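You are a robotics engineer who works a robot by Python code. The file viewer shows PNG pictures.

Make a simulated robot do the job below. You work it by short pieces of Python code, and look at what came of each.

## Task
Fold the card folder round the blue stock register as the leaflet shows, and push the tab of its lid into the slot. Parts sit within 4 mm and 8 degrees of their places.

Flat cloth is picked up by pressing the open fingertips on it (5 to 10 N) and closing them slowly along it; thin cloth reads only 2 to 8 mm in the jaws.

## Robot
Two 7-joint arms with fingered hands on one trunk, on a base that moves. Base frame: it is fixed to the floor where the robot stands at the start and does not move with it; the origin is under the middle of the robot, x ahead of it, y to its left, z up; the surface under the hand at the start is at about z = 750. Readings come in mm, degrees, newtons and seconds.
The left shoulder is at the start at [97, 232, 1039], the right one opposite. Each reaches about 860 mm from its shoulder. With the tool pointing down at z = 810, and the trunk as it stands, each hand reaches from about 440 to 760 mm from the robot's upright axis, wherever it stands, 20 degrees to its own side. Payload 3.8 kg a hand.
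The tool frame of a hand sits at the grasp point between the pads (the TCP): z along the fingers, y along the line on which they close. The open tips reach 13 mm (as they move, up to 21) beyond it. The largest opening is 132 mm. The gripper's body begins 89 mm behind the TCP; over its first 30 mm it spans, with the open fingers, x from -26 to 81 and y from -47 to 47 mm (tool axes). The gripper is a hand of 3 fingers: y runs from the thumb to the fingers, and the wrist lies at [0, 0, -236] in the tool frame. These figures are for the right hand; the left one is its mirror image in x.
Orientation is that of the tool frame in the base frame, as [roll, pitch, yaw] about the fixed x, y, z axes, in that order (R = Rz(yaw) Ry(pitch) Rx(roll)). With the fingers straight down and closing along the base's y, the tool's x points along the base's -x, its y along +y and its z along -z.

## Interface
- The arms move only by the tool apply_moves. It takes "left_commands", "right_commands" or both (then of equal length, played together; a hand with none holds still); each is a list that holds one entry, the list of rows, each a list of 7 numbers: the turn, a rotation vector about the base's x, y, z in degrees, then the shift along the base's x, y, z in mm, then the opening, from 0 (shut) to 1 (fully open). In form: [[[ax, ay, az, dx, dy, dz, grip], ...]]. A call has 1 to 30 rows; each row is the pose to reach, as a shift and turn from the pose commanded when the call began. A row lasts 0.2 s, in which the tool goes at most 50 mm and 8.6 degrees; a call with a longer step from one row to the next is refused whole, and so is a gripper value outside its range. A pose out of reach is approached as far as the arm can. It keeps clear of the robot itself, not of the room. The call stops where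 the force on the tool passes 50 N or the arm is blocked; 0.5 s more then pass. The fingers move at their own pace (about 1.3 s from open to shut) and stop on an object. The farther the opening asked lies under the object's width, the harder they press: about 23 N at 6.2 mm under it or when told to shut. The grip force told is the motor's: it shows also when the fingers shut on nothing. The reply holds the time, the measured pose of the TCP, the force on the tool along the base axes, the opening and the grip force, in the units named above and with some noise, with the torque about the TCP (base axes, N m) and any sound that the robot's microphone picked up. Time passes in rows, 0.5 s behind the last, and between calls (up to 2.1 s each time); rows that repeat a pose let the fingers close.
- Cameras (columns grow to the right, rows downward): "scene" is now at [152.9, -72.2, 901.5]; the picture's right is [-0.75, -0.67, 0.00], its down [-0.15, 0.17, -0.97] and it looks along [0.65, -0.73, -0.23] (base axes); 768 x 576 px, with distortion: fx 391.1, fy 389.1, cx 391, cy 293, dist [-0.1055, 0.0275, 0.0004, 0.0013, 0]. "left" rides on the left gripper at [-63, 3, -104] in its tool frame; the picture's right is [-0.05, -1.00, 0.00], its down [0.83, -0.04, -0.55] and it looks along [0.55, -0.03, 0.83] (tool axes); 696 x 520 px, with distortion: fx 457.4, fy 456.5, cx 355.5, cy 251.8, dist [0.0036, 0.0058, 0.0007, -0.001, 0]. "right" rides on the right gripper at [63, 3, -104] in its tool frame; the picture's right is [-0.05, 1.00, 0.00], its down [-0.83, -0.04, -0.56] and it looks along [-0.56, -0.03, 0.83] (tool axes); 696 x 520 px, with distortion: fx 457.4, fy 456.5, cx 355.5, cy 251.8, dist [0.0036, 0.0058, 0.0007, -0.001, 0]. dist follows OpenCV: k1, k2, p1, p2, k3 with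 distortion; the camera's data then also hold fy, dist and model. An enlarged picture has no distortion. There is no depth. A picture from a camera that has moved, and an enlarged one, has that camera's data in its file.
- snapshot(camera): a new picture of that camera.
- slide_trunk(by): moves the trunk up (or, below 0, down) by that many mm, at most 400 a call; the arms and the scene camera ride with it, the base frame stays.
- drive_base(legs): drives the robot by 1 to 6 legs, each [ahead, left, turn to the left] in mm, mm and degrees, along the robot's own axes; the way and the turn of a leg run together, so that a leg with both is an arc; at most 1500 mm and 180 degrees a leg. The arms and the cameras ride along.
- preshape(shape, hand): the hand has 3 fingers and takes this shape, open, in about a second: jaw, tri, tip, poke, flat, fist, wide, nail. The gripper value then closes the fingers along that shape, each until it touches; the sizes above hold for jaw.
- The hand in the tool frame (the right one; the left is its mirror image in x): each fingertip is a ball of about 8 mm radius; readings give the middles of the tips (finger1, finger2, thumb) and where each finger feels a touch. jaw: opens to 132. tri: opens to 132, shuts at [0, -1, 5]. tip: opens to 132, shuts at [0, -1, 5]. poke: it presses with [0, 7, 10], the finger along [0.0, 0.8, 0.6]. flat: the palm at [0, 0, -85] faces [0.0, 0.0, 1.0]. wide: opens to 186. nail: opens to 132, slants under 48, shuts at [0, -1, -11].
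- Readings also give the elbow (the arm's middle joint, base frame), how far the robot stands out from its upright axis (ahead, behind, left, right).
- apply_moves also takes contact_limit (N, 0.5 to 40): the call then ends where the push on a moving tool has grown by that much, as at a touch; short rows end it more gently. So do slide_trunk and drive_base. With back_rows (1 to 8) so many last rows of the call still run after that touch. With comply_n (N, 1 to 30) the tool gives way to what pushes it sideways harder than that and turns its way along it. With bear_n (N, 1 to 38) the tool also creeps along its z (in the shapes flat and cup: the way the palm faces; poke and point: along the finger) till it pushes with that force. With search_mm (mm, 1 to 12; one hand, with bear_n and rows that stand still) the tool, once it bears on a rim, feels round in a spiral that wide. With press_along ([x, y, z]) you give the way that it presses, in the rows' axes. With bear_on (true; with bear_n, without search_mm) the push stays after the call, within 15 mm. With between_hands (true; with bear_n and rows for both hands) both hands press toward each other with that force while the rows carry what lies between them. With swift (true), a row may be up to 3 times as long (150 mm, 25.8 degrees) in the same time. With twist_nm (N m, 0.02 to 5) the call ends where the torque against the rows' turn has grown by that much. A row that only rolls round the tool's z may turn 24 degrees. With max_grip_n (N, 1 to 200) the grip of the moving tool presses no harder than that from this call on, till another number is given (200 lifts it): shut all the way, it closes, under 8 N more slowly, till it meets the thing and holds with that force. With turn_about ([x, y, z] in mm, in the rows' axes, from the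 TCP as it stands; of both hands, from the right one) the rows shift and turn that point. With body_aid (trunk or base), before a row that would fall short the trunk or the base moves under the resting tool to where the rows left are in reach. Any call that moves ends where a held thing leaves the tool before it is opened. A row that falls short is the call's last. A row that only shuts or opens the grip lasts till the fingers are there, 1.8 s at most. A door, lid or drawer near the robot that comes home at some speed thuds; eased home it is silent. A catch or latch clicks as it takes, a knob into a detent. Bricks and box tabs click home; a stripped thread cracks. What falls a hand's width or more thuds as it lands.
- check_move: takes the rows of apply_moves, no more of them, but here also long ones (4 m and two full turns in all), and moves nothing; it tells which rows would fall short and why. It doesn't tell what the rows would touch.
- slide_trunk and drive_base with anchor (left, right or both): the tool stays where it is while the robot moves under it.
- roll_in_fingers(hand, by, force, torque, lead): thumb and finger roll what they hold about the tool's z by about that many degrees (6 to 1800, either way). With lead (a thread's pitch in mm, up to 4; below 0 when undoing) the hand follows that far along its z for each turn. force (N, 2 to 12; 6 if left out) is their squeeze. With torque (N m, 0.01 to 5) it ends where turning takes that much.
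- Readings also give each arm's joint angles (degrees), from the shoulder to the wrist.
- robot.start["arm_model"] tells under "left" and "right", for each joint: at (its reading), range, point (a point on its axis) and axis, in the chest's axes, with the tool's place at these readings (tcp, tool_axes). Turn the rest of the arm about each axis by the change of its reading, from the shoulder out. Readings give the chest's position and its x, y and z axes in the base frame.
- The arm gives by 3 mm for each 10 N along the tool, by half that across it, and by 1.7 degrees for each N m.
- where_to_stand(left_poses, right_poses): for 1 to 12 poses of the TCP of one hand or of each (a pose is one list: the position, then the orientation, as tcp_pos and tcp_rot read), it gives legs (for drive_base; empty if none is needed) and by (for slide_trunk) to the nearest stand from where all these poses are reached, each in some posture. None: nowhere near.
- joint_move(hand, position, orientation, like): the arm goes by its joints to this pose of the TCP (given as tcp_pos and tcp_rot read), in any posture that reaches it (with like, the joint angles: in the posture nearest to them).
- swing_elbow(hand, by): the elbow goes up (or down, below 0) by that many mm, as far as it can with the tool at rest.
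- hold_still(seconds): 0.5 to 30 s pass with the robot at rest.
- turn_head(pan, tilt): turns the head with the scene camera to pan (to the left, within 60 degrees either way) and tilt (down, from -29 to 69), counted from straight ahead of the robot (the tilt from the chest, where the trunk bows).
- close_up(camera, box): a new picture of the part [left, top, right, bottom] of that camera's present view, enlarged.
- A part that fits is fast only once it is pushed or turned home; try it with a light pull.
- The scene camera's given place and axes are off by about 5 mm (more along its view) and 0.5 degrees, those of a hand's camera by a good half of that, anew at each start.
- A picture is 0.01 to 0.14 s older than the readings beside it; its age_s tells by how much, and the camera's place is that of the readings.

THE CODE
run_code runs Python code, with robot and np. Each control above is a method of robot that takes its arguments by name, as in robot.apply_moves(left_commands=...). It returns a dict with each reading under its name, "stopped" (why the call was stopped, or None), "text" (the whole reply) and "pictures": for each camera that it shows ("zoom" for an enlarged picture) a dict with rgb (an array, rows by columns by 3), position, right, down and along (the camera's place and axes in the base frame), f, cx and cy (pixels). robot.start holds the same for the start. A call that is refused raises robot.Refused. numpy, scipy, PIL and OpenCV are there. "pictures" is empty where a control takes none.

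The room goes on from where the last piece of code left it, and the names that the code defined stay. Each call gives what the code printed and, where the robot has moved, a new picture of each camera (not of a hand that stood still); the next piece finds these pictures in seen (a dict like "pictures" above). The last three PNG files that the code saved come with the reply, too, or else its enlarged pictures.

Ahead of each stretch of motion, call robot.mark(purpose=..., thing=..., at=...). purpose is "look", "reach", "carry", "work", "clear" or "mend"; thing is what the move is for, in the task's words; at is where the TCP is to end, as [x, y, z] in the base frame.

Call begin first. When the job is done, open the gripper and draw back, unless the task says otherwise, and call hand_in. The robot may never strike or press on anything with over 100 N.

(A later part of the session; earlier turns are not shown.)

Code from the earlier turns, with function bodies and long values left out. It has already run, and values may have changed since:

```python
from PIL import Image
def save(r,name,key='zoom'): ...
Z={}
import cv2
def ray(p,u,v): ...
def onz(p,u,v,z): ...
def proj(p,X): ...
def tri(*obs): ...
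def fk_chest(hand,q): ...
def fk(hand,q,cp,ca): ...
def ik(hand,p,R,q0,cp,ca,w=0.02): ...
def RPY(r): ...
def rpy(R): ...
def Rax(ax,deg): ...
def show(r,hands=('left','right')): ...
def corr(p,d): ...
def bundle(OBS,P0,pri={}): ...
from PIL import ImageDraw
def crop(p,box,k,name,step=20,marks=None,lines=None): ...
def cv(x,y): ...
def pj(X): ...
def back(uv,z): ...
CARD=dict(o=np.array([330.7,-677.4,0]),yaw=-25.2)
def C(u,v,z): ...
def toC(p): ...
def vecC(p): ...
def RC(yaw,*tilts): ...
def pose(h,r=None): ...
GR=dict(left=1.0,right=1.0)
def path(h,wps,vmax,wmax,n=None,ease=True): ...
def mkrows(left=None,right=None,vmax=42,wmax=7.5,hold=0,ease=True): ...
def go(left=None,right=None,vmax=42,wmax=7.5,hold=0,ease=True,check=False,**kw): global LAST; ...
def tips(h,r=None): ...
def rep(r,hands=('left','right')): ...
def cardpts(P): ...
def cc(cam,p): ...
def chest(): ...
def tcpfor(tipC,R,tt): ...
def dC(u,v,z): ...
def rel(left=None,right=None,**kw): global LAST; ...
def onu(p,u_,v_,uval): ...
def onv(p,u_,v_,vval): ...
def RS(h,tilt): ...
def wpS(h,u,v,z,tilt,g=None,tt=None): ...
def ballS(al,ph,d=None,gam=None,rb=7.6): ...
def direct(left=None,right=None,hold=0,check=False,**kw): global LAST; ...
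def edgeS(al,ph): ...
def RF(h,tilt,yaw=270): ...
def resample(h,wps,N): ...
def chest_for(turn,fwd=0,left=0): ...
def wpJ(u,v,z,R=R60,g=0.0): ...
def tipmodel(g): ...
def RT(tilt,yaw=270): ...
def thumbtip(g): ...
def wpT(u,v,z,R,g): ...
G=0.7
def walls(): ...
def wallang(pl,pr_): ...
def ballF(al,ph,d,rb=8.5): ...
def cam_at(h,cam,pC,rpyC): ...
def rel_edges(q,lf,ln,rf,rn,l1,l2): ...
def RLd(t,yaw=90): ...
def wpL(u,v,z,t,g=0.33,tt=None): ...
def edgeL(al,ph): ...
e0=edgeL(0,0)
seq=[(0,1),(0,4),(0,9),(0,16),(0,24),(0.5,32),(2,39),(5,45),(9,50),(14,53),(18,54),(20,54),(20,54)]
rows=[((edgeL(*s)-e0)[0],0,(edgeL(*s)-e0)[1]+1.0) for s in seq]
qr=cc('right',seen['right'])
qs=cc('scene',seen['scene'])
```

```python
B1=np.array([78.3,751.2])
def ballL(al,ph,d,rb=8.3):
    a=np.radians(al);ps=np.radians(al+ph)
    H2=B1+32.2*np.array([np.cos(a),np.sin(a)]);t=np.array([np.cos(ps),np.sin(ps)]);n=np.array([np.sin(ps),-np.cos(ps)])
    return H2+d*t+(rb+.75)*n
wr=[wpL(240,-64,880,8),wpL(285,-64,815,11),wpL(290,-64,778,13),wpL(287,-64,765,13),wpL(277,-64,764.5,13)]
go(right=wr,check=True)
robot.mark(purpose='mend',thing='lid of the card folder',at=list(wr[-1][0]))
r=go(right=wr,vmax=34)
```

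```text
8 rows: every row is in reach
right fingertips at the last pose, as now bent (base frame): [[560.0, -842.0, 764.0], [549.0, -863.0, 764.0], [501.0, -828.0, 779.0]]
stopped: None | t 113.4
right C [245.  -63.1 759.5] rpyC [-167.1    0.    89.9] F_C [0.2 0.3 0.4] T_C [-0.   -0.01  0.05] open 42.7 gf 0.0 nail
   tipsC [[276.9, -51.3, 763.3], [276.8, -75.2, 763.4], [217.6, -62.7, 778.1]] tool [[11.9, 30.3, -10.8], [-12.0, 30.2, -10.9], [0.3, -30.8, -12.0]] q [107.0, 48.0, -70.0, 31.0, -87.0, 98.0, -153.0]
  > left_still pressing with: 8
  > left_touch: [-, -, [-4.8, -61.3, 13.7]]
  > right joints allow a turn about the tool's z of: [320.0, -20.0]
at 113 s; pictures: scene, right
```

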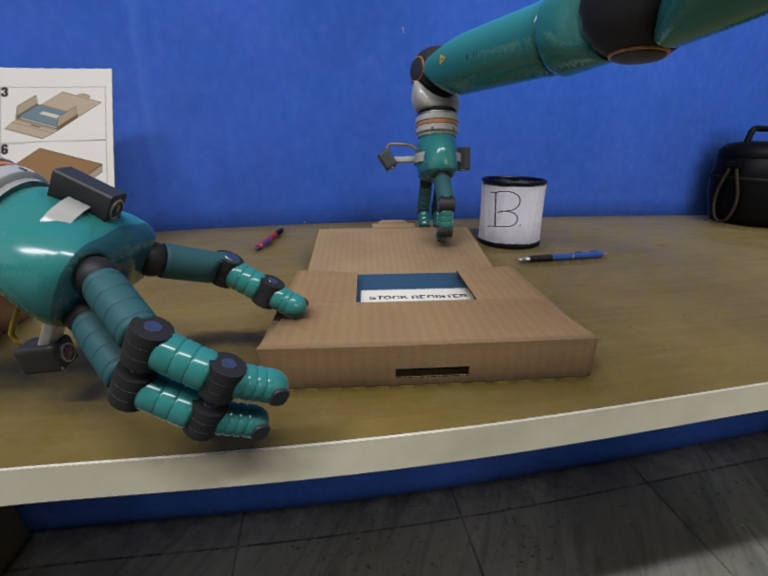

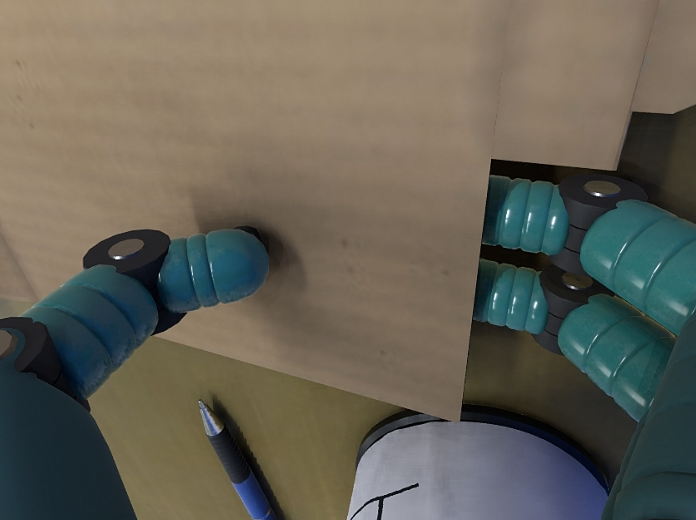

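```python
seq=[(2,13,152,13),(5,19,151,13),(11,25,150,12),(18,30,149,11),(25,35,147.5,9),(32,41,146,7),(41,45,144.5,5),(51,47,143,4),(61,49,142,4),(71,50,141,5),(80,51,140,6),(86,53,139,7),(89,55,138.5,8)]
pts=[(270,763.8,13),(263,764.5,13)]+[(*ballL(a,f,d),t) for a,f,d,t in seq]
print(np.array(pts).T.round(0))
WR=[wpL(u,-64,z,t) for u,z,t in pts]
direct(None,WR,check=True)
robot.mark(purpose='work',thing='lid of the card folder',at=list(WR[-1][0]))
r=direct(None,WR,hold=1)
```

```text
[[270. 263. 260. 252. 237. 215. 189. 157. 122.  88.  54.  24.  -1. -18. -28.]
 [764. 764. 783. 807. 838. 866. 888. 905. 916. 919. 916. 907. 895. 881. 872.]
 [ 13.  13.  13.  13.  12.  11.   9.   7.   5.   4.   4.   5.   6.   7.   8.]]
every row is in reach
right fingertips at the last pose, as now bent (base frame): [[285.0, -714.0, 872.0], [275.0, -735.0, 872.0], [225.0, -699.0, 882.0]]
stopped: None | t 117.1
right C [-58.1 -63.8 866. ] rpyC [-172.     0.1   89.9] F_C [1.5 0.9 0.7] T_C [0.01 0.02 0.  ] open 42.7 gf 0.0 nail
   tipsC [[-26.5, -51.9, 872.5], [-26.7, -75.8, 872.6], [-86.9, -63.4, 882.2]] tool [[11.9, 30.3, -10.8], [-12.0, 30.2, -10.9], [0.3, -30.8, -12.0]] q [105.0, 86.0, -60.0, 132.0, -70.0, 92.0, -87.0]
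  > left_still pressing with: 8
  > left_touch: [-, -, [-5.1, -60.2, 12.9]]
  > right_touch: [-, [-11.5, 25.7, -2.4], -]
  > right joints allow a turn about the tool's z of: [260.0, -90.0]
at 117 s; pictures: scene, right
```

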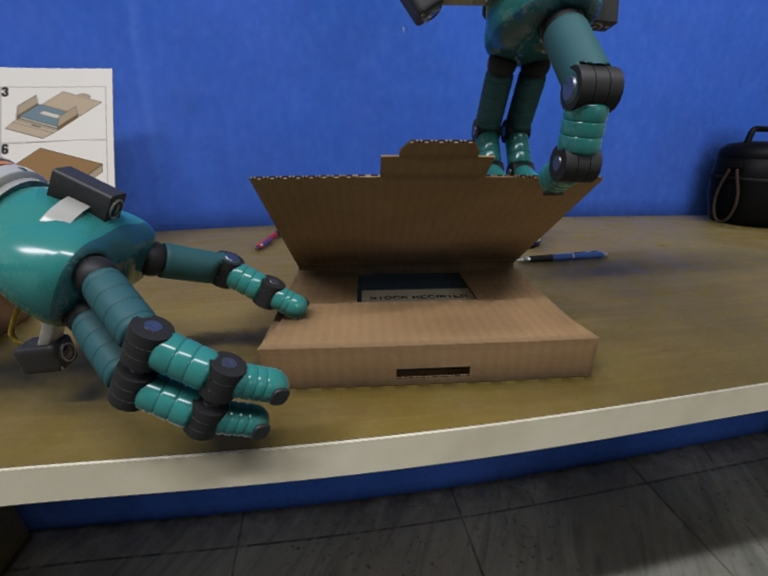

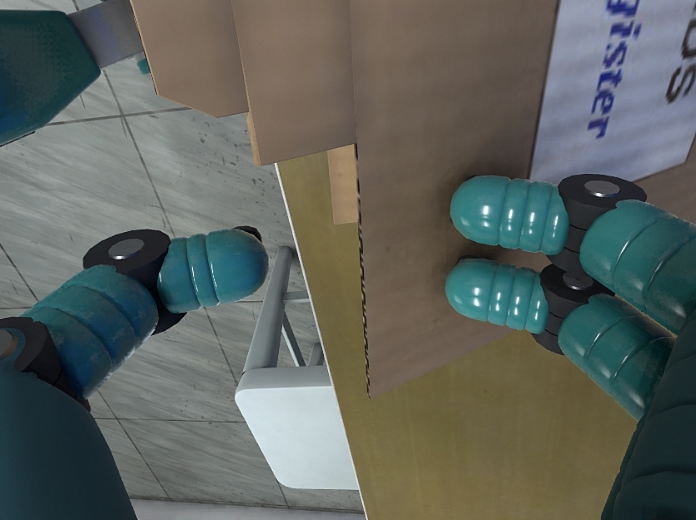

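```python
qr=cc('right',seen['right']);qs=cc('scene',seen['scene'])
X,e=tri((qr,368,397),(qs,602,177));print('lid corner R',toC(X),e)
print('lid corner L',onv(qs,251,178,109),'hinge L',onv(qs,300,266,109),'hinge R',onv(qs,516,260,-111.5))
print('strap end',toC(tri((qr,260,165),(qs,493,156))[0]),'tongue tip',toC(tri((qr,155,94),(qs,471,141))[0]))
c=toC(X);dz=c[2]-783.4;print('hinge u',c[0]+np.sqrt(166.5**2-dz**2),'angle',np.degrees(np.arcsin(dz/166.5)))
Z['t']=save(robot.close_up(camera='scene',box=[230,130,630,400]),'a.png')
```

```text
lid corner R [ -56.18 -110.54  880.2 ] [0.4, 0.4]
lid corner L [-47.96 109.   879.61] hinge L [ 96.27 109.   776.3 ] hinge R [  70.56 -111.5   786.25]
strap end [-71.2  -33.06 892.3 ] tongue tip [-82.15 -17.55 900.5 ]
hinge u 79.28882633534465 angle 35.547760410794766
at 117 s; pictures: a.png
```

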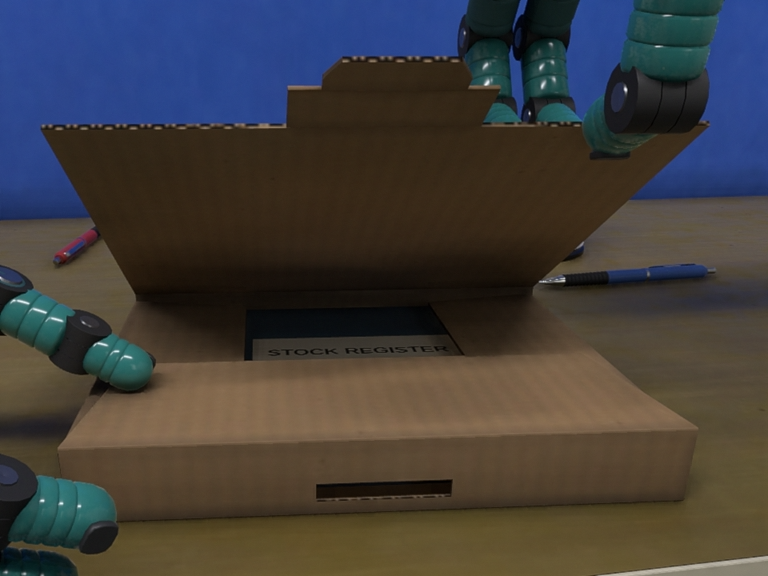

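```python
angs=[32,27,22,18.5,17,16.5,15,11,6.5,3,1,0.3,0.2]
WR=[]
for i,a in enumerate(angs):
    rr=137-3*i/12;an=np.radians(a)+np.arcsin(8.8/rr)
    WR.append(wpL(78.3-rr*np.cos(an),-64,783.4+rr*np.sin(an),8))
pl,Rl=pose('left')
ls=[(0,0),(0,0.5),(0,1.5),(1,2.5),(6,3),(14,3),(24,3.5),(32,6),(36,11),(36,16),(33,19),(28,20),(24,20)]
WL=[(pl+dC(0,a,b),Rl,G) for a,b in ls]
direct(WL,WR,check=True)
robot.mark(purpose='work',thing='lid of the card folder',at=list(WR[-1][0]))
r=direct(WL,WR,hold=2)
Z['t']=save(robot.close_up(camera='scene',box=[230,230,630,420]),'a.png')
```

```text
every row is in reach
left fingertips at the last pose, as now bent (base frame): [[249.0, -507.0, 793.0], [244.0, -518.0, 814.0], [346.0, -558.0, 804.0]]
right fingertips at the last pose, as now bent (base frame): [[259.0, -702.0, 792.0], [249.0, -724.0, 792.0], [200.0, -687.0, 802.0]]
stopped: None | t 120.5
left C [-93.5 118.  806. ] rpyC [179.8 -60.2 -89.6] F_C [-0.4  0.3 -0.3] T_C [-0.02 -0.01  0.02] open 92.4 gf 0.0 jaw
   tipsC [[-148.0, 119.7, 793.1], [-147.6, 107.3, 813.8], [-37.0, 115.3, 804.0]] tool [[-12.2, 54.4, 4.8], [11.9, 54.1, 5.3], [-0.2, -56.5, 3.5]] q [81.0, 58.0, -56.0, 112.0, -61.0, 51.0, 31.0]
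right C [-84.7 -64.1 787.3] rpyC [-172.4    0.    89.8] F_C [ 1.  -0.9  7.8] T_C [-0.   -0.21 -0.04] open 42.9 gf 0.0 nail
   tipsC [[-54.1, -52.5, 794.4], [-53.6, -76.3, 794.1], [-113.6, -63.7, 803.3]] tool [[11.7, 29.3, -11.1], [-12.1, 30.0, -10.9], [0.3, -30.8, -12.0]] q [97.0, 83.0, -66.0, 138.0, -83.0, 83.0, -82.0]
  > left_mean force: [0.02, 0.17, 0.26]
  > right_mean force: [0.41, -0.8, 6.36]
  > right_touch: [[11.9, 26.9, -2.6], [-11.6, 27.3, -3.2], -]
  > left joints allow a turn about the tool's z of: [210.0, -230.0]
  > right joints allow a turn about the tool's z of: [250.0, -90.0]
at 120 s; pictures: scene, right, left, a.png
```

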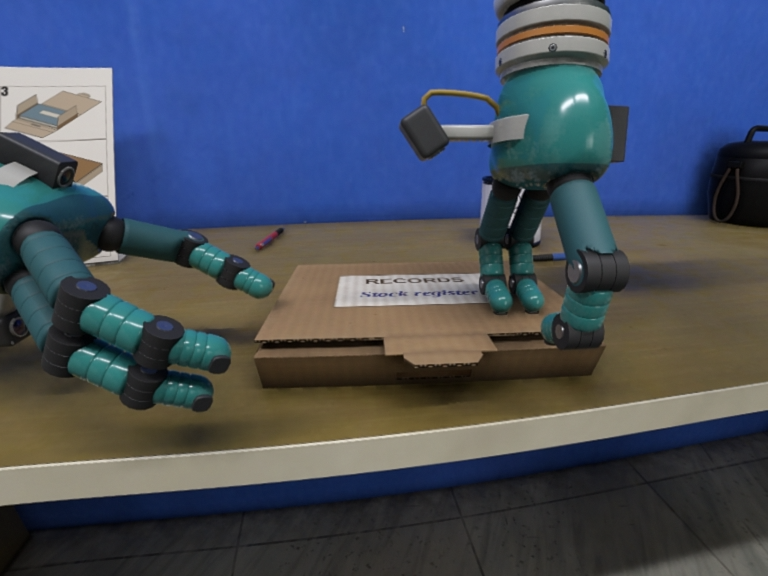

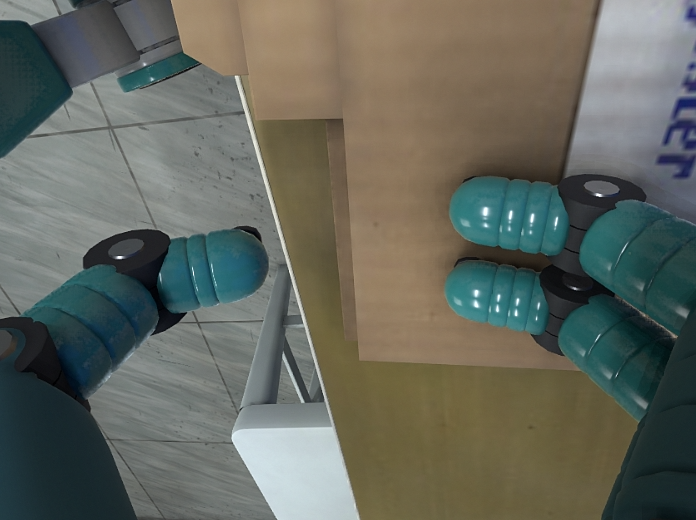

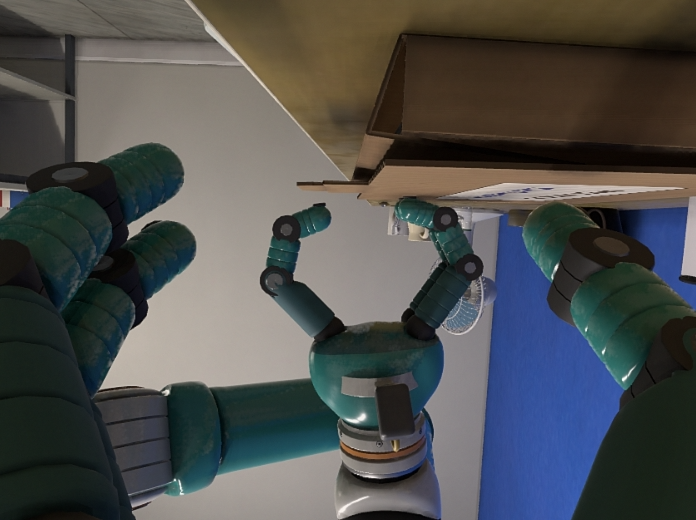

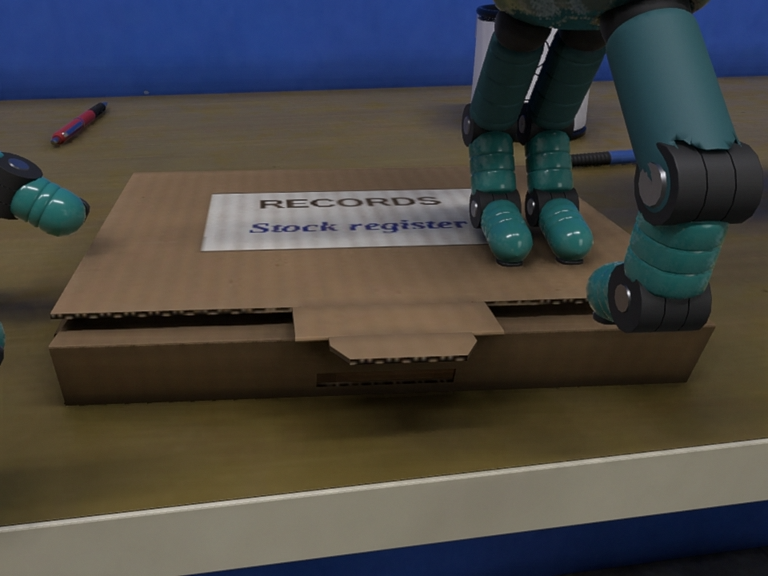

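```python
Z['sv']=save(robot.close_up(camera='left',box=[280,10,540,215]),'a.png')
Z['sv2']=save(robot.close_up(camera='left',box=[480,10,696,215]),'b.png')
ql=cc('left',seen['left']);qs=cc('scene',Z['t']);qr=cc('right',seen['right'])
print('front bottom',toC(onz(qs,65,405,751)),toC(onz(qs,686,381,751)))
print('wall bottom',onv(ql,402,34,110.5),'wall top',onv(ql,366,134,110.5),'side top',onv(ql,402,133,110.5),'lid corner',onv(ql,385,162,110.5))
print('lid R',toC(onz(qr,359,360,786.5)),'strap',toC(onz(qr,343,119,786.5)),toC(onz(qr,256,120,786.5)),'tongue',toC(onz(qr,248,74,786.5)),toC(onz(qr,183,53,786.5)))
```

```text
front bottom [-84.71 108.41 751.  ] [ -84.94 -111.98  751.  ]
wall bottom [-83.81 110.5  752.56] wall top [-92.25 110.5  779.84] side top [-82.32 110.5  779.03] lid corner [-86.6 110.5 787.2]
lid R [ -88.36 -111.97  786.5 ] strap [-88.02 -34.53 786.5 ] [-108.44  -34.52  786.5 ] tongue [-108.4   -24.34  786.5 ] [-122.24  -19.65  786.5 ]
at 120 s; pictures: a.png, b.png
```

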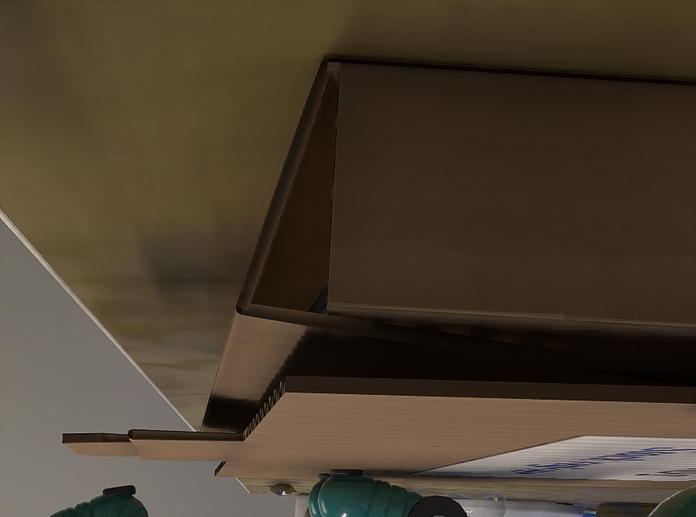

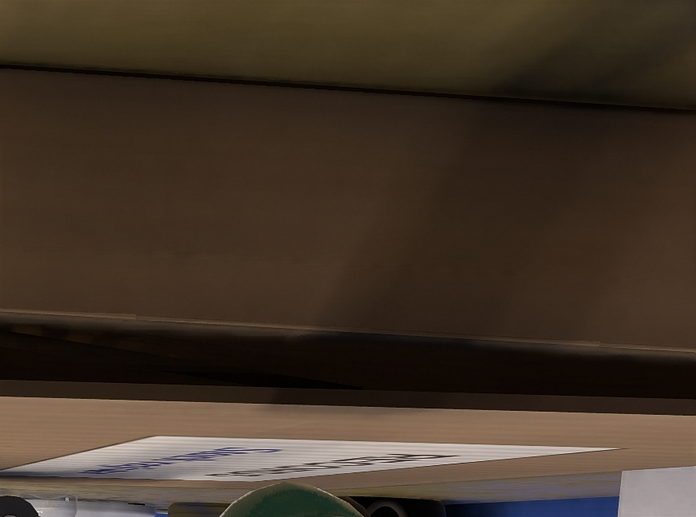

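```python
robot.mark(purpose='work',thing='lid of the card folder',at=list(wpT(-37,88,795,RT(60),G)[0]))
r=go(left=[wpT(-37,96,803,RT(60),G),wpT(-37,88,799,RT(60),G),wpT(-37,88,795,RT(60),G)],vmax=8,hold=1)
pr,Rr=pose('right')
robot.mark(purpose='reach',thing='front wall and tab',at=list(C(-112,-60,830)))
r=go(right=[(pr+[0,0,22],Rr,0.33),(C(-112,-60,835),RLd(12),0.33)],vmax=22)
LAST=robot.preshape(shape='poke',hand='right');GR['right']=1.0;rep(LAST)
```

```text
stopped: None | t 122.0
left C [-92.   91.5 796.9] rpyC [179.8 -60.2 -89.6] F_C [-0.5 -0.3  0.5] T_C [-0.   -0.01 -0.03] open 92.4 gf 0.0 jaw
   tipsC [[-146.5, 93.2, 784.0], [-146.1, 80.8, 804.7], [-35.5, 88.8, 794.9]] tool [[-12.2, 54.4, 4.8], [11.9, 54.1, 5.3], [-0.2, -56.5, 3.5]] q [82.0, 55.0, -58.0, 112.0, -64.0, 48.0, 34.0]
  > right_touch: [[11.0, 27.0, -3.4], [-11.4, 27.3, -3.0], -]
  > left joints allow a turn about the tool's z of: [210.0, -230.0]
stopped: None | t 123.4
right C [-113.4  -60.9  831.4] rpyC [-167.7   -0.4   90.3] F_C [ 0.4 -0.1 -0.1] T_C [-0.05 -0.01  0.  ] open 42.9 gf 0.0 nail
   tipsC [[-81.9, -48.9, 834.5], [-81.4, -72.2, 834.1], [-140.9, -60.8, 849.7]] tool [[11.8, 30.2, -9.7], [-11.5, 30.6, -9.5], [0.3, -30.8, -12.0]] q [101.0, 84.0, -61.0, 140.0, -71.0, 86.0, -80.0]
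  > left_touch: [-, -, [-6.3, -61.3, 13.1]]
  > right joints allow a turn about the tool's z of: [250.0, -90.0]
stopped: None | t 125.0
left C [-91.7  91.7 797.2] rpyC [-179.7  -60.4  -89.9] F_C [ 0.9 -0.5  2.4] T_C [ 0.01 -0.12  0.07] open 92.0 gf 0.1 jaw
   tipsC [[-146.0, 93.2, 784.1], [-145.7, 80.9, 804.8], [-36.9, 88.2, 794.9]] tool [[-12.2, 54.4, 4.8], [11.9, 54.1, 5.3], [-0.2, -54.7, 4.5]] q [82.0, 55.0, -58.0, 112.0, -64.0, 48.0, 34.0]
right C [-113.2  -60.8  831.1] rpyC [-167.5   -0.3   90.1] F_C [ 0.6  0.2 -0.3] T_C [ 0.01  0.04 -0.03] open 0.1 gf 0.1 poke
   tipsC [[-94.4, -48.1, 845.5], [-94.5, -73.0, 845.0], [-83.7, -61.2, 838.8]] tool [[12.7, 15.3, -18.1], [-12.2, 15.2, -17.7], [-0.4, 27.1, -13.9]] q [101.0, 84.0, -61.0, 140.0, -70.0, 86.0, -80.0]
  > left_touch: [-, -, [-6.2, -60.4, 12.9]]
at 125 s; pictures: scene, right, left
```

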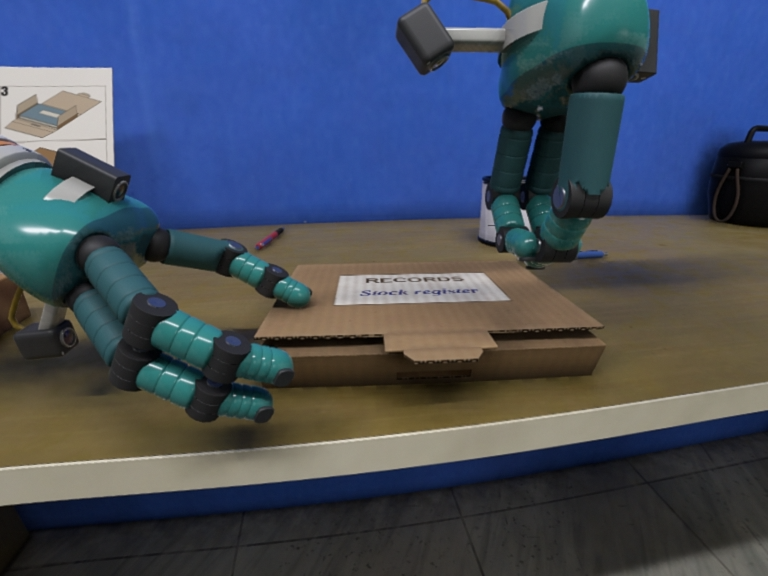

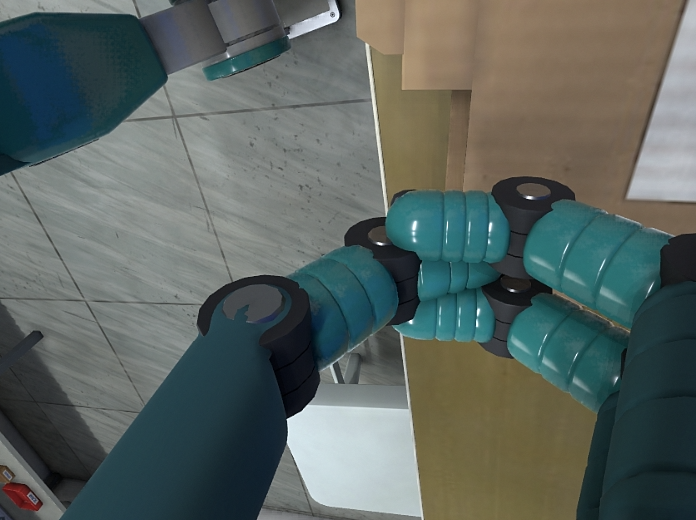

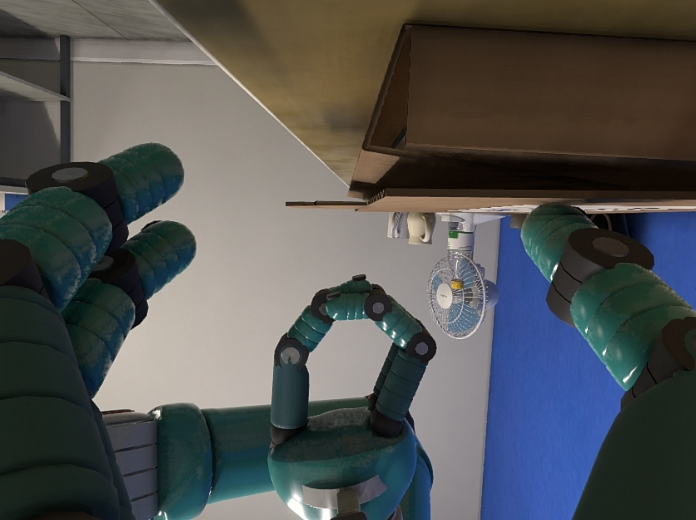

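```python
LAST=robot.hold_still(seconds=0.5);print(LAST['text'])
Z['sv']=save(robot.close_up(camera='left',box=[250,160,470,450]),'a.png')
```

```text
clock: 125.5
left_tcp_pos: [287.4, -555.6, 797.2]
left_tcp_rot: [-179.7, -60.4, -115.1]
left_contact_force: [0.5, -0.4, 2.8]
left_mean force: [0.13, 0.45, 2.0]
left_ft_torque: [-0.09, -0.12, 0.02]
left_opening: 92.0
left_grip_force: 0.1
left_shape: jaw
left_fingertips: [[-12.2, 54.4, 4.8], [11.9, 54.1, 5.3], [-0.2, -54.7, 4.5]]
left_touch: [-, -, [-6.6, -60.9, 12.5]]
left_joint angles: [81.9, 55.1, -58.3, 112.5, -64.5, 47.9, 34.4]
left_elbow: [278.5, -84.9, 917.9]
right_tcp_pos: [203.0, -684.4, 831.1]
right_tcp_rot: [-167.5, -0.3, 64.9]
right_contact_force: [0.5, -0.1, 1.0]
right_mean force: [-0.47, 0.01, -0.21]
right_ft_torque: [0.01, 0.01, 0.0]
right_opening: 0.1
right_grip_force: 0.1
right_shape: poke
right_fingertips: [[11.6, 15.7, -20.1], [-11.8, 14.5, -19.5], [0.0, 27.5, -15.4]]
right_joint angles: [101.3, 84.0, -61.2, 139.6, -70.5, 85.9, -80.1]
right_elbow: [145.5, -990.2, 1068.1]
trunk travel left (down, up): [-331.0, 151.0]
robot x, y, heading: [-93.7, -470.1, -5.0]
stands out: [518.0, 282.0, 481.0, 561.0]
chest position: [-44.4, -472.5, 1030.4]
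chest axes: [[0.8589, -0.0739, -0.5068], [0.0857, 0.9963, 0.0], [0.505, -0.0434, 0.862]]
head pan, tilt: [-24.0, 22.0]
at 126 s; pictures: scene, a.png
```

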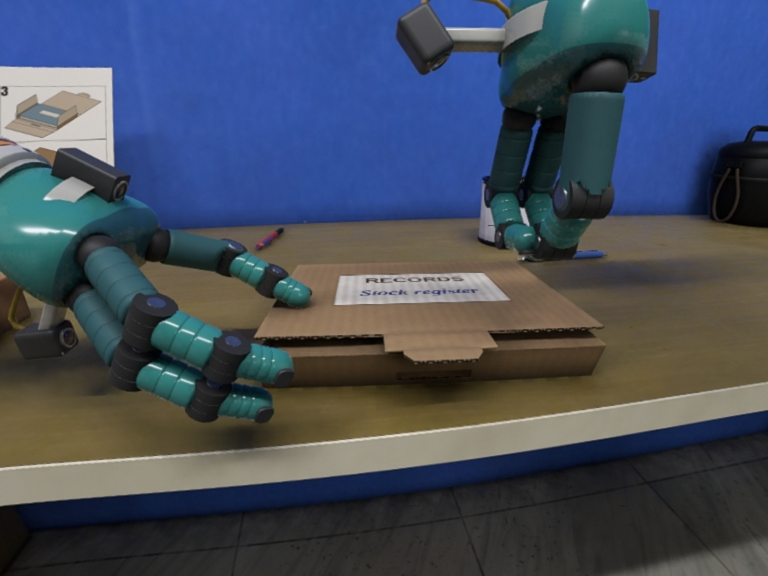

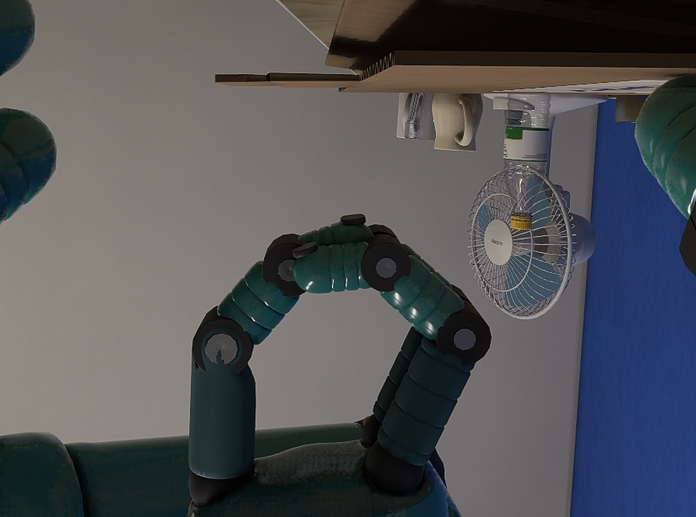

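```python
r=go(right=[(C(-120,-60,812),RLd(12),1.0)],vmax=6,hold=3)
```

```text
stopped: None | t 127.7
right C [-120.1  -59.6  812.3] rpyC [-168.     0.2   90.2] F_C [-0.9  0.3  0. ] T_C [-0.01  0.   -0.02] open 0.1 gf 0.0 poke
   tipsC [[-100.6, -47.9, 828.7], [-101.8, -71.3, 828.4], [-90.0, -59.5, 821.6]] tool [[11.6, 15.7, -20.1], [-11.8, 14.5, -19.5], [0.0, 27.5, -15.4]] q [101.0, 83.0, -64.0, 141.0, -74.0, 84.0, -78.0]
  > left_mean force: [0.07, -0.27, 2.22]
  > left_touch: [-, -, [-6.2, -61.5, 12.3]]
  > right_mean force: [0.02, -0.16, -0.01]
  > right joints allow a turn about the tool's z of: [250.0, -90.0]
at 128 s; pictures: scene, right
```

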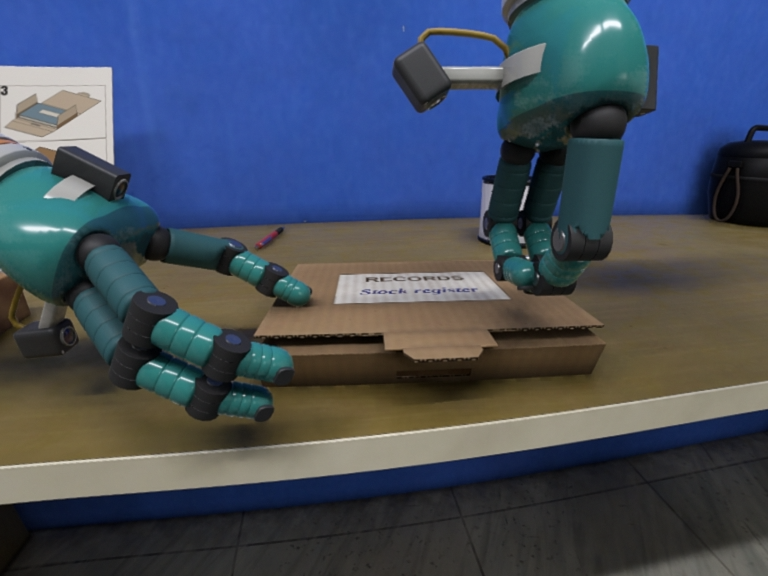

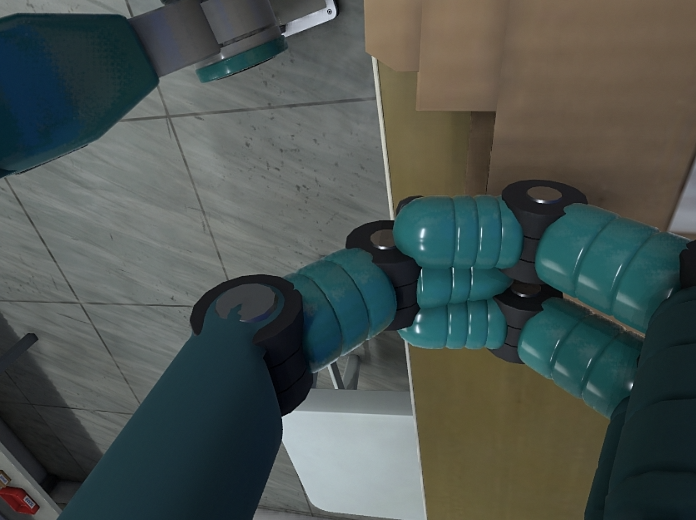

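```python
THT=np.array([0,-75,3.8])
def wpP(u,v,z,lean=20,g=1.0,side=0,tt=None):
    R=RC(90,([0,1,0],-lean),([1,0,0],-side));return (tcpfor((u,v,z),R,THT if tt is None else tt),R,g)
for turn in (0,-10,-20):
  for P_ in [(-110,-55,770,20),(-135,-55,772,20),(-133,-2,785,20),(-105,-2,765,25),(-133,-2,785,28)]:
    p,R,g=wpP(*P_);q,er,el=ik('right',p,R,np.array(LAST['right_joint angles']),*chest_for(turn));print(turn,P_,q.round(0),round(er,1))
  q,er,el=ik('left',*pose('left'),np.array(LAST['left_joint angles']),*chest_for(turn));print('  left',q.round(0),round(er,1),toC(el).round(0))
```

```text
0 (-110, -55, 770, 20) [  76.   64.  -38.  144. -111.  115.  -74.] 15.9
0 (-135, -55, 772, 20) [  82.   63.  -43.  144. -105.  115.  -68.] 29.8
0 (-133, -2, 785, 20) [  93.   56.  -52.  144. -107.  115.  -59.] 6.0
0 (-105, -2, 765, 25) [  90.   57.  -55.  144. -118.  115.  -63.] 2.9
0 (-133, -2, 785, 28) [ 105.   54.  -65.  144. -107.  115.  -50.] 21.4
  left [ 82.  55. -58. 113. -65.  48.  34.] 0.0 [-298.  514.  915.]
-10 (-110, -55, 770, 20) [ 112.   66.  -79.  141. -110.   90.  -68.] 0.1
-10 (-135, -55, 772, 20) [  89.   55.  -51.  144. -114.  114.  -71.] 1.7
-10 (-133, -2, 785, 20) [ 122.   54.  -83.  138. -105.   91.  -59.] 0.0
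-10 (-105, -2, 765, 25) [ 120.   54.  -86.  137. -113.   91.  -59.] 0.0
-10 (-133, -2, 785, 28) [ 127.   51.  -88.  142. -110.   94.  -49.] 0.1
  left [ 73.  69. -54. 122. -63.  41.  35.] 0.0 [-276.  532.  938.]
-20 (-110, -55, 770, 20) [ 117.   54.  -81.  132. -109.   87.  -74.] 0.0
-20 (-135, -55, 772, 20) [ 118.   53.  -82.  136. -109.   89.  -69.] 0.0
-20 (-133, -2, 785, 20) [ 124.   44.  -83.  129. -105.   88.  -66.] 0.0
-20 (-105, -2, 765, 25) [ 122.   43.  -86.  128. -113.   89.  -66.] 0.0
-20 (-133, -2, 785, 28) [ 128.   41.  -86.  134. -111.   91.  -57.] 0.0
  left [ 61.  84. -48. 130. -56.  31.  30.] 0.0 [-254.  540.  981.]
at 128 s; pictures: none, as the robot has not moved
```

```python
robot.mark(purpose='reach',thing='front wall and tab',at=list(wpP(-112,-56,771)[0]))
LAST=robot.drive_base(legs=[[0,0,-20]],anchor='both');rep(LAST);print(LAST['robot x, y, heading'])
r=go(right=[(C(-70,-58,835),RC(90,([0,1,0],-12)),1.0)])
LAST=robot.preshape(shape='jaw',hand='right');GR['right']=1.0;rep(LAST,['right'])
LAST=robot.turn_head(pan=0,tilt=24)
r=go(right=[wpP(-122,-56,790),wpP(-112,-56,771)],vmax=14,hold=1)
```

```text
stopped: None | t 131.4
left C [-91.9  89.7 796.8] rpyC [-179.4  -60.   -90.8] F_C [-0.1  0.6  2.9] T_C [ 0.01 -0.15  0.04] open 91.9 gf 0.1 jaw
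   tipsC [[-146.3, 91.9, 783.5], [-146.1, 79.4, 804.2], [-37.2, 85.6, 794.7]] tool [[-12.2, 54.4, 4.8], [11.9, 54.1, 5.3], [-0.2, -54.7, 4.5]] q [61.0, 84.0, -47.0, 130.0, -57.0, 33.0, 30.0]
right C [-120.1  -60.2  812.7] rpyC [-168.2    0.3   89.8] F_C [-0.7 -1.2  0.4] T_C [ 0.01 -0.03 -0.02] open 0.1 gf 0.0 poke
   tipsC [[-100.6, -48.6, 829.1], [-102.0, -71.9, 828.9], [-90.0, -60.2, 822.2]] tool [[11.6, 15.7, -20.1], [-11.8, 14.5, -19.5], [0.0, 27.5, -15.4]] q [110.0, 54.0, -68.0, 123.0, -77.0, 92.0, -85.0]
  > left_touch: [-, -, [-5.2, -61.5, 12.1]]
[-91.4, -467.1, -24.9]
stopped: None | t 133.7
right C [-70.1 -58.  835.6] rpyC [168.2  -0.2  90. ] F_C [ 0.1 -0.3 -0.7] T_C [0.03 0.01 0.01] open 0.1 gf 0.1 poke
   tipsC [[-58.8, -46.4, 858.5], [-59.9, -69.8, 857.6], [-46.3, -58.0, 856.3]] tool [[11.6, 15.7, -20.1], [-11.8, 14.5, -19.5], [0.0, 27.5, -15.4]] q [115.0, 54.0, -69.0, 131.0, -96.0, 94.0, -77.0]
  > left_touch: [-, -, [-5.8, -60.8, 13.4]]
  > right joints allow a turn about the tool's z of: [250.0, -90.0]
stopped: None | t 134.6
right C [-70.2 -58.  835.6] rpyC [168.1  -0.1  90.1] F_C [0.5 0.6 0.1] T_C [-0.02 -0.03 -0.01] open 129.6 gf 0.1 jaw
   tipsC [[-1.8, -46.1, 843.4], [1.5, -70.6, 844.0], [-139.6, -57.5, 815.7]] tool [[11.8, 68.5, 6.5], [-12.7, 71.9, 6.5], [0.6, -72.0, 5.2]] q [115.0, 54.0, -69.0, 131.0, -96.0, 94.0, -77.0]
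  > left_touch: [-, -, [-6.4, -61.1, 12.1]]
stopped: None | t 137.4
right C [-43.5 -55.2 800.7] rpyC [160.2   0.   90. ] F_C [ 0.5  0.6 -0.3] T_C [ 0.   -0.03  0.01] open 131.4 gf 0.0 jaw
   tipsC [[26.6, -43.2, 821.1], [28.0, -67.8, 821.3], [-113.2, -54.7, 771.2]] tool [[12.0, 72.9, 4.6], [-12.6, 74.3, 4.9], [0.5, -75.5, 4.2]] q [112.0, 53.0, -75.0, 132.0, -110.0, 93.0, -76.0]
  > left_touch: [-, -, [-6.6, -61.0, 13.1]]
  > right joints allow a turn about the tool's z of: [250.0, -100.0]
at 137 s; pictures: scene, right
```

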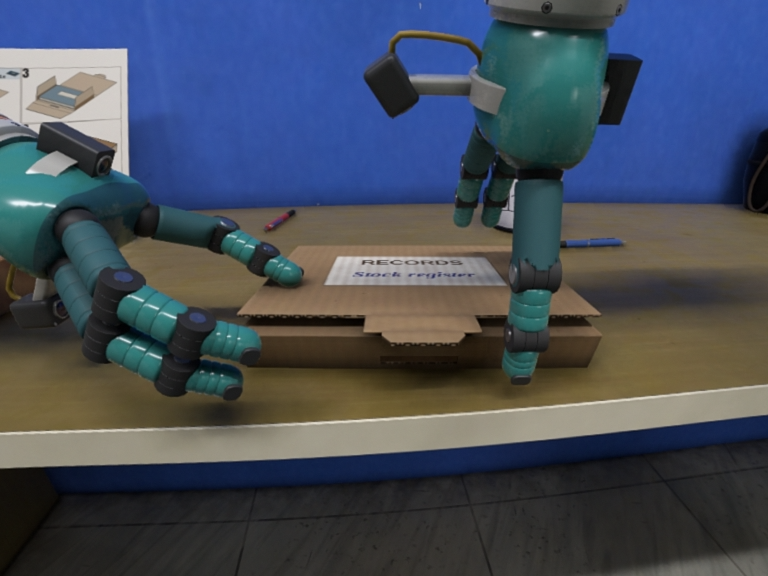

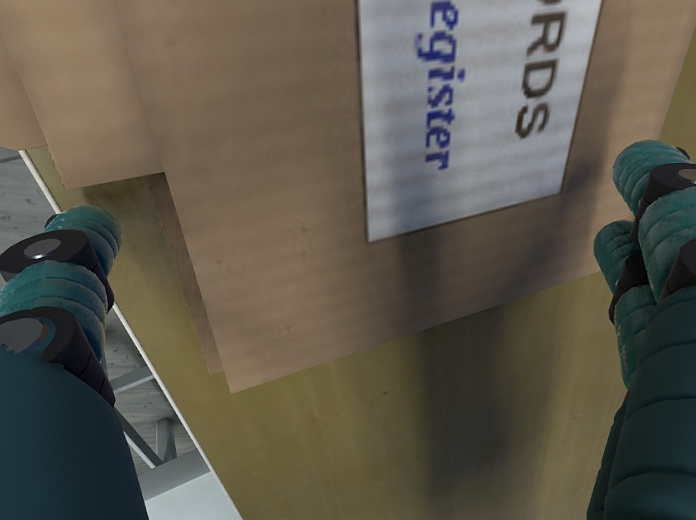

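```python
def side(vpl=30,ur=(-145,-70),zr=(745,805),name='a.png',k=12,grid=True):
    s=robot.snapshot(camera='left')['pictures']['left'];q=cc('left',s)
    cs=proj(q,[C(u,vpl,z) for u in ur for z in zr]);lo=np.maximum(cs.min(0)-4,0);hi=np.minimum(cs.max(0)+4,[695,519])
    p=robot.close_up(camera='left',box=[int(lo[0]),int(lo[1]),int(hi[0])+1,int(hi[1])+1])['pictures']['zoom'];q=cc('left',p)
    U,Zz=np.meshgrid(np.arange(ur[0],ur[1],1/k),np.arange(zr[1],zr[0],-1/k))
    X=CARD['o']+np.stack([U.ravel(),np.full(U.size,vpl),Zz.ravel()],1)@Rax([0,0,1],CARD['yaw']).T-q['position']
    c=np.stack([X@q['right'],X@q['down'],X@q['along']],1)
    mx=(c[:,0]/c[:,2]*q['f']+q['cx']).reshape(U.shape).astype('f4');my=(c[:,1]/c[:,2]*q['f']+q['cy']).reshape(U.shape).astype('f4')
    im=cv2.remap(p['rgb'],mx,my,cv2.INTER_CUBIC);im=(255*(im/255.)**0.6).astype('u1')
    im=Image.fromarray(im);d=ImageDraw.Draw(im)
    if grid:
        for u in range(int(np.ceil(ur[0]/5)*5),ur[1],5):
            d.text(((u-ur[0])*k-10,2),str(u),fill='yellow')
            for z in range(int(np.ceil(zr[0]/5)*5),zr[1],5):
                x,y=(u-ur[0])*k,(zr[1]-z)*k;d.ellipse([x-1,y-1,x+1,y+1],fill='yellow')
        for z in range(int(np.ceil(zr[0]/5)*5),zr[1],5): d.text((2,(zr[1]-z)*k-5),str(z),fill='yellow')
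    im.save(name);return p
side(30);side(109,ur=(-110,-30),zr=(745,800),name='b.png')
qr=cc('right',seen['right']);qs=cc('scene',seen['scene'])
print('lid R',toC(tri((qr,231,392),(qs,602,314))[0]),'strap base',toC(tri((qr,165,172),(qs,476,316))[0]),'strap end',toC(tri((qr,66,188),(qs,482,333))[0]))
print('front bottom',toC(onz(qs,586,367,751)))
```

```text
lid R [ -87.11 -111.28  790.4 ] strap base [-86.93 -34.16 789.4 ] strap end [-107.8   -33.49  789.8 ]
front bottom [ -85.26 -110.91  751.  ]
at 137 s; pictures: a.png, b.png
```

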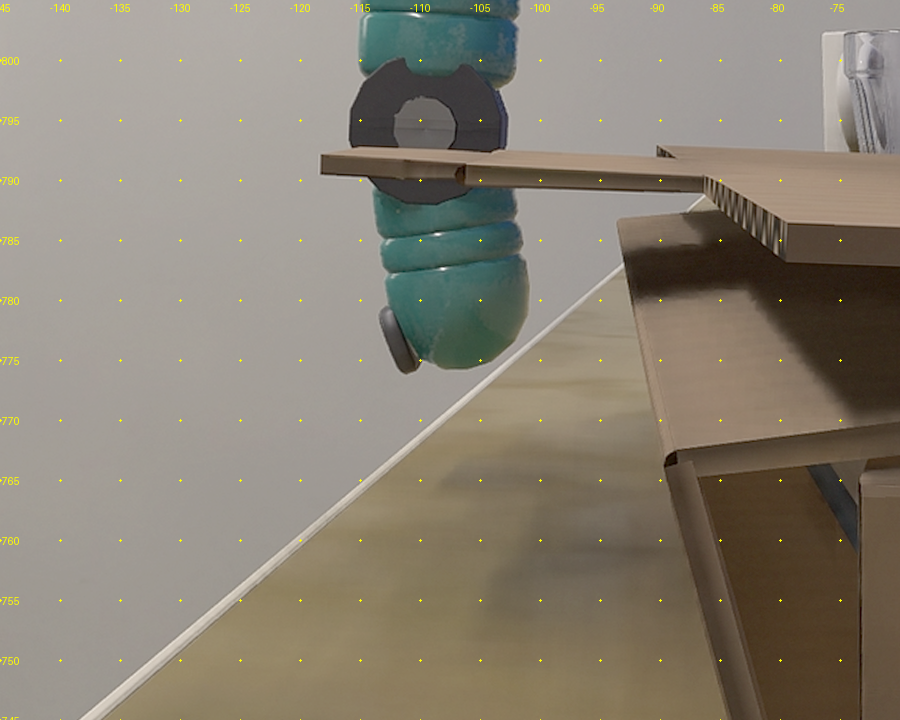

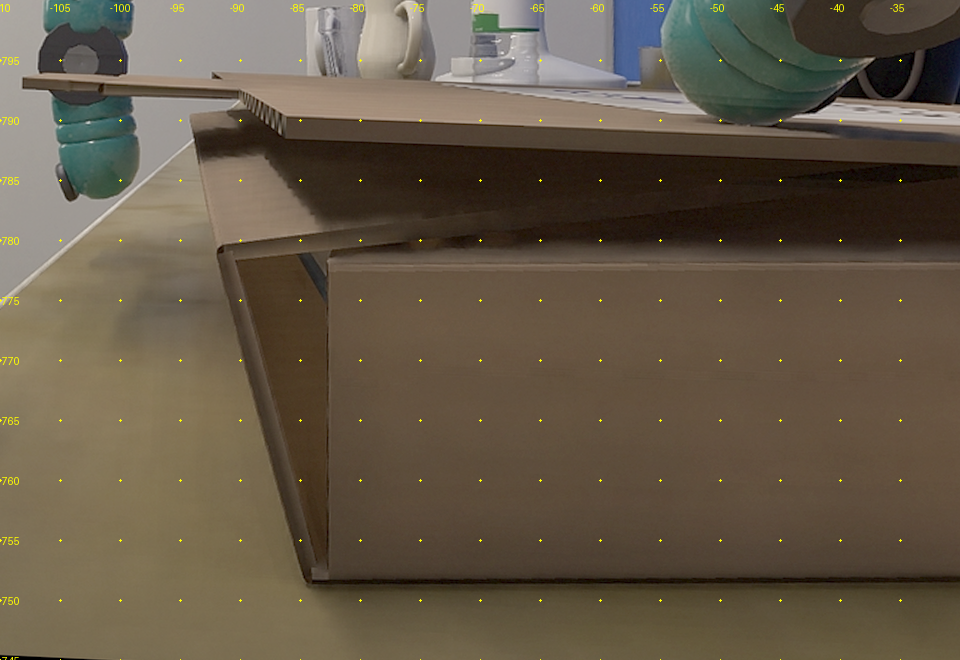

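```python
G2=0.72;TT=np.array([0,-(9+66*G2),4.0])
def wpQ(u,v,z,lean=23): return wpP(u,v,z,lean,G2,tt=TT)
robot.mark(purpose='work',thing='front wall',at=list(wpQ(-92,-55,771)[0]))
WR=[wpP(-111,-55,771,21,0.9,tt=np.array([0,-68.4,4])),wpP(-109,-55,771,22,0.8,tt=np.array([0,-61.8,4])),wpQ(-106,-55,771),wpQ(-102,-55,771),wpQ(-99,-55,771),wpQ(-96.5,-55,771),wpQ(-94.5,-55,771),wpQ(-93,-55,771),wpQ(-92,-55,771)]
r=direct(None,WR,hold=2)
side(-55,ur=(-130,-60),zr=(750,810));side(109,ur=(-110,-30),zr=(745,800),name='b.png')
```

```text
stopped: None | t 140.1
right C [-41.2 -56.1 796.5] rpyC [157.1   0.1  90.2] F_C [-2.7 -1.1 -0.1] T_C [-0.02  0.04  0.06] open 94.9 gf 0.0 jaw
   tipsC [[11.9, -44.0, 812.7], [10.7, -68.6, 812.8], [-92.2, -56.3, 770.4]] tool [[11.9, 55.3, 5.8], [-12.7, 54.1, 5.2], [0.0, -57.1, 4.2]] q [112.0, 52.0, -77.0, 134.0, -114.0, 93.0, -73.0]
  > left_mean force: [0.34, -0.14, 1.85]
  > left_touch: [-, -, [-5.9, -61.0, 12.8]]
  > right_mean force: [-2.39, 0.55, -0.64]
  > right_touch: [-, -, [0.2, -50.4, 6.1]]
  > right joints allow a turn about the tool's z of: [250.0, -110.0]
at 140 s; pictures: scene, right, a.png, b.png
```

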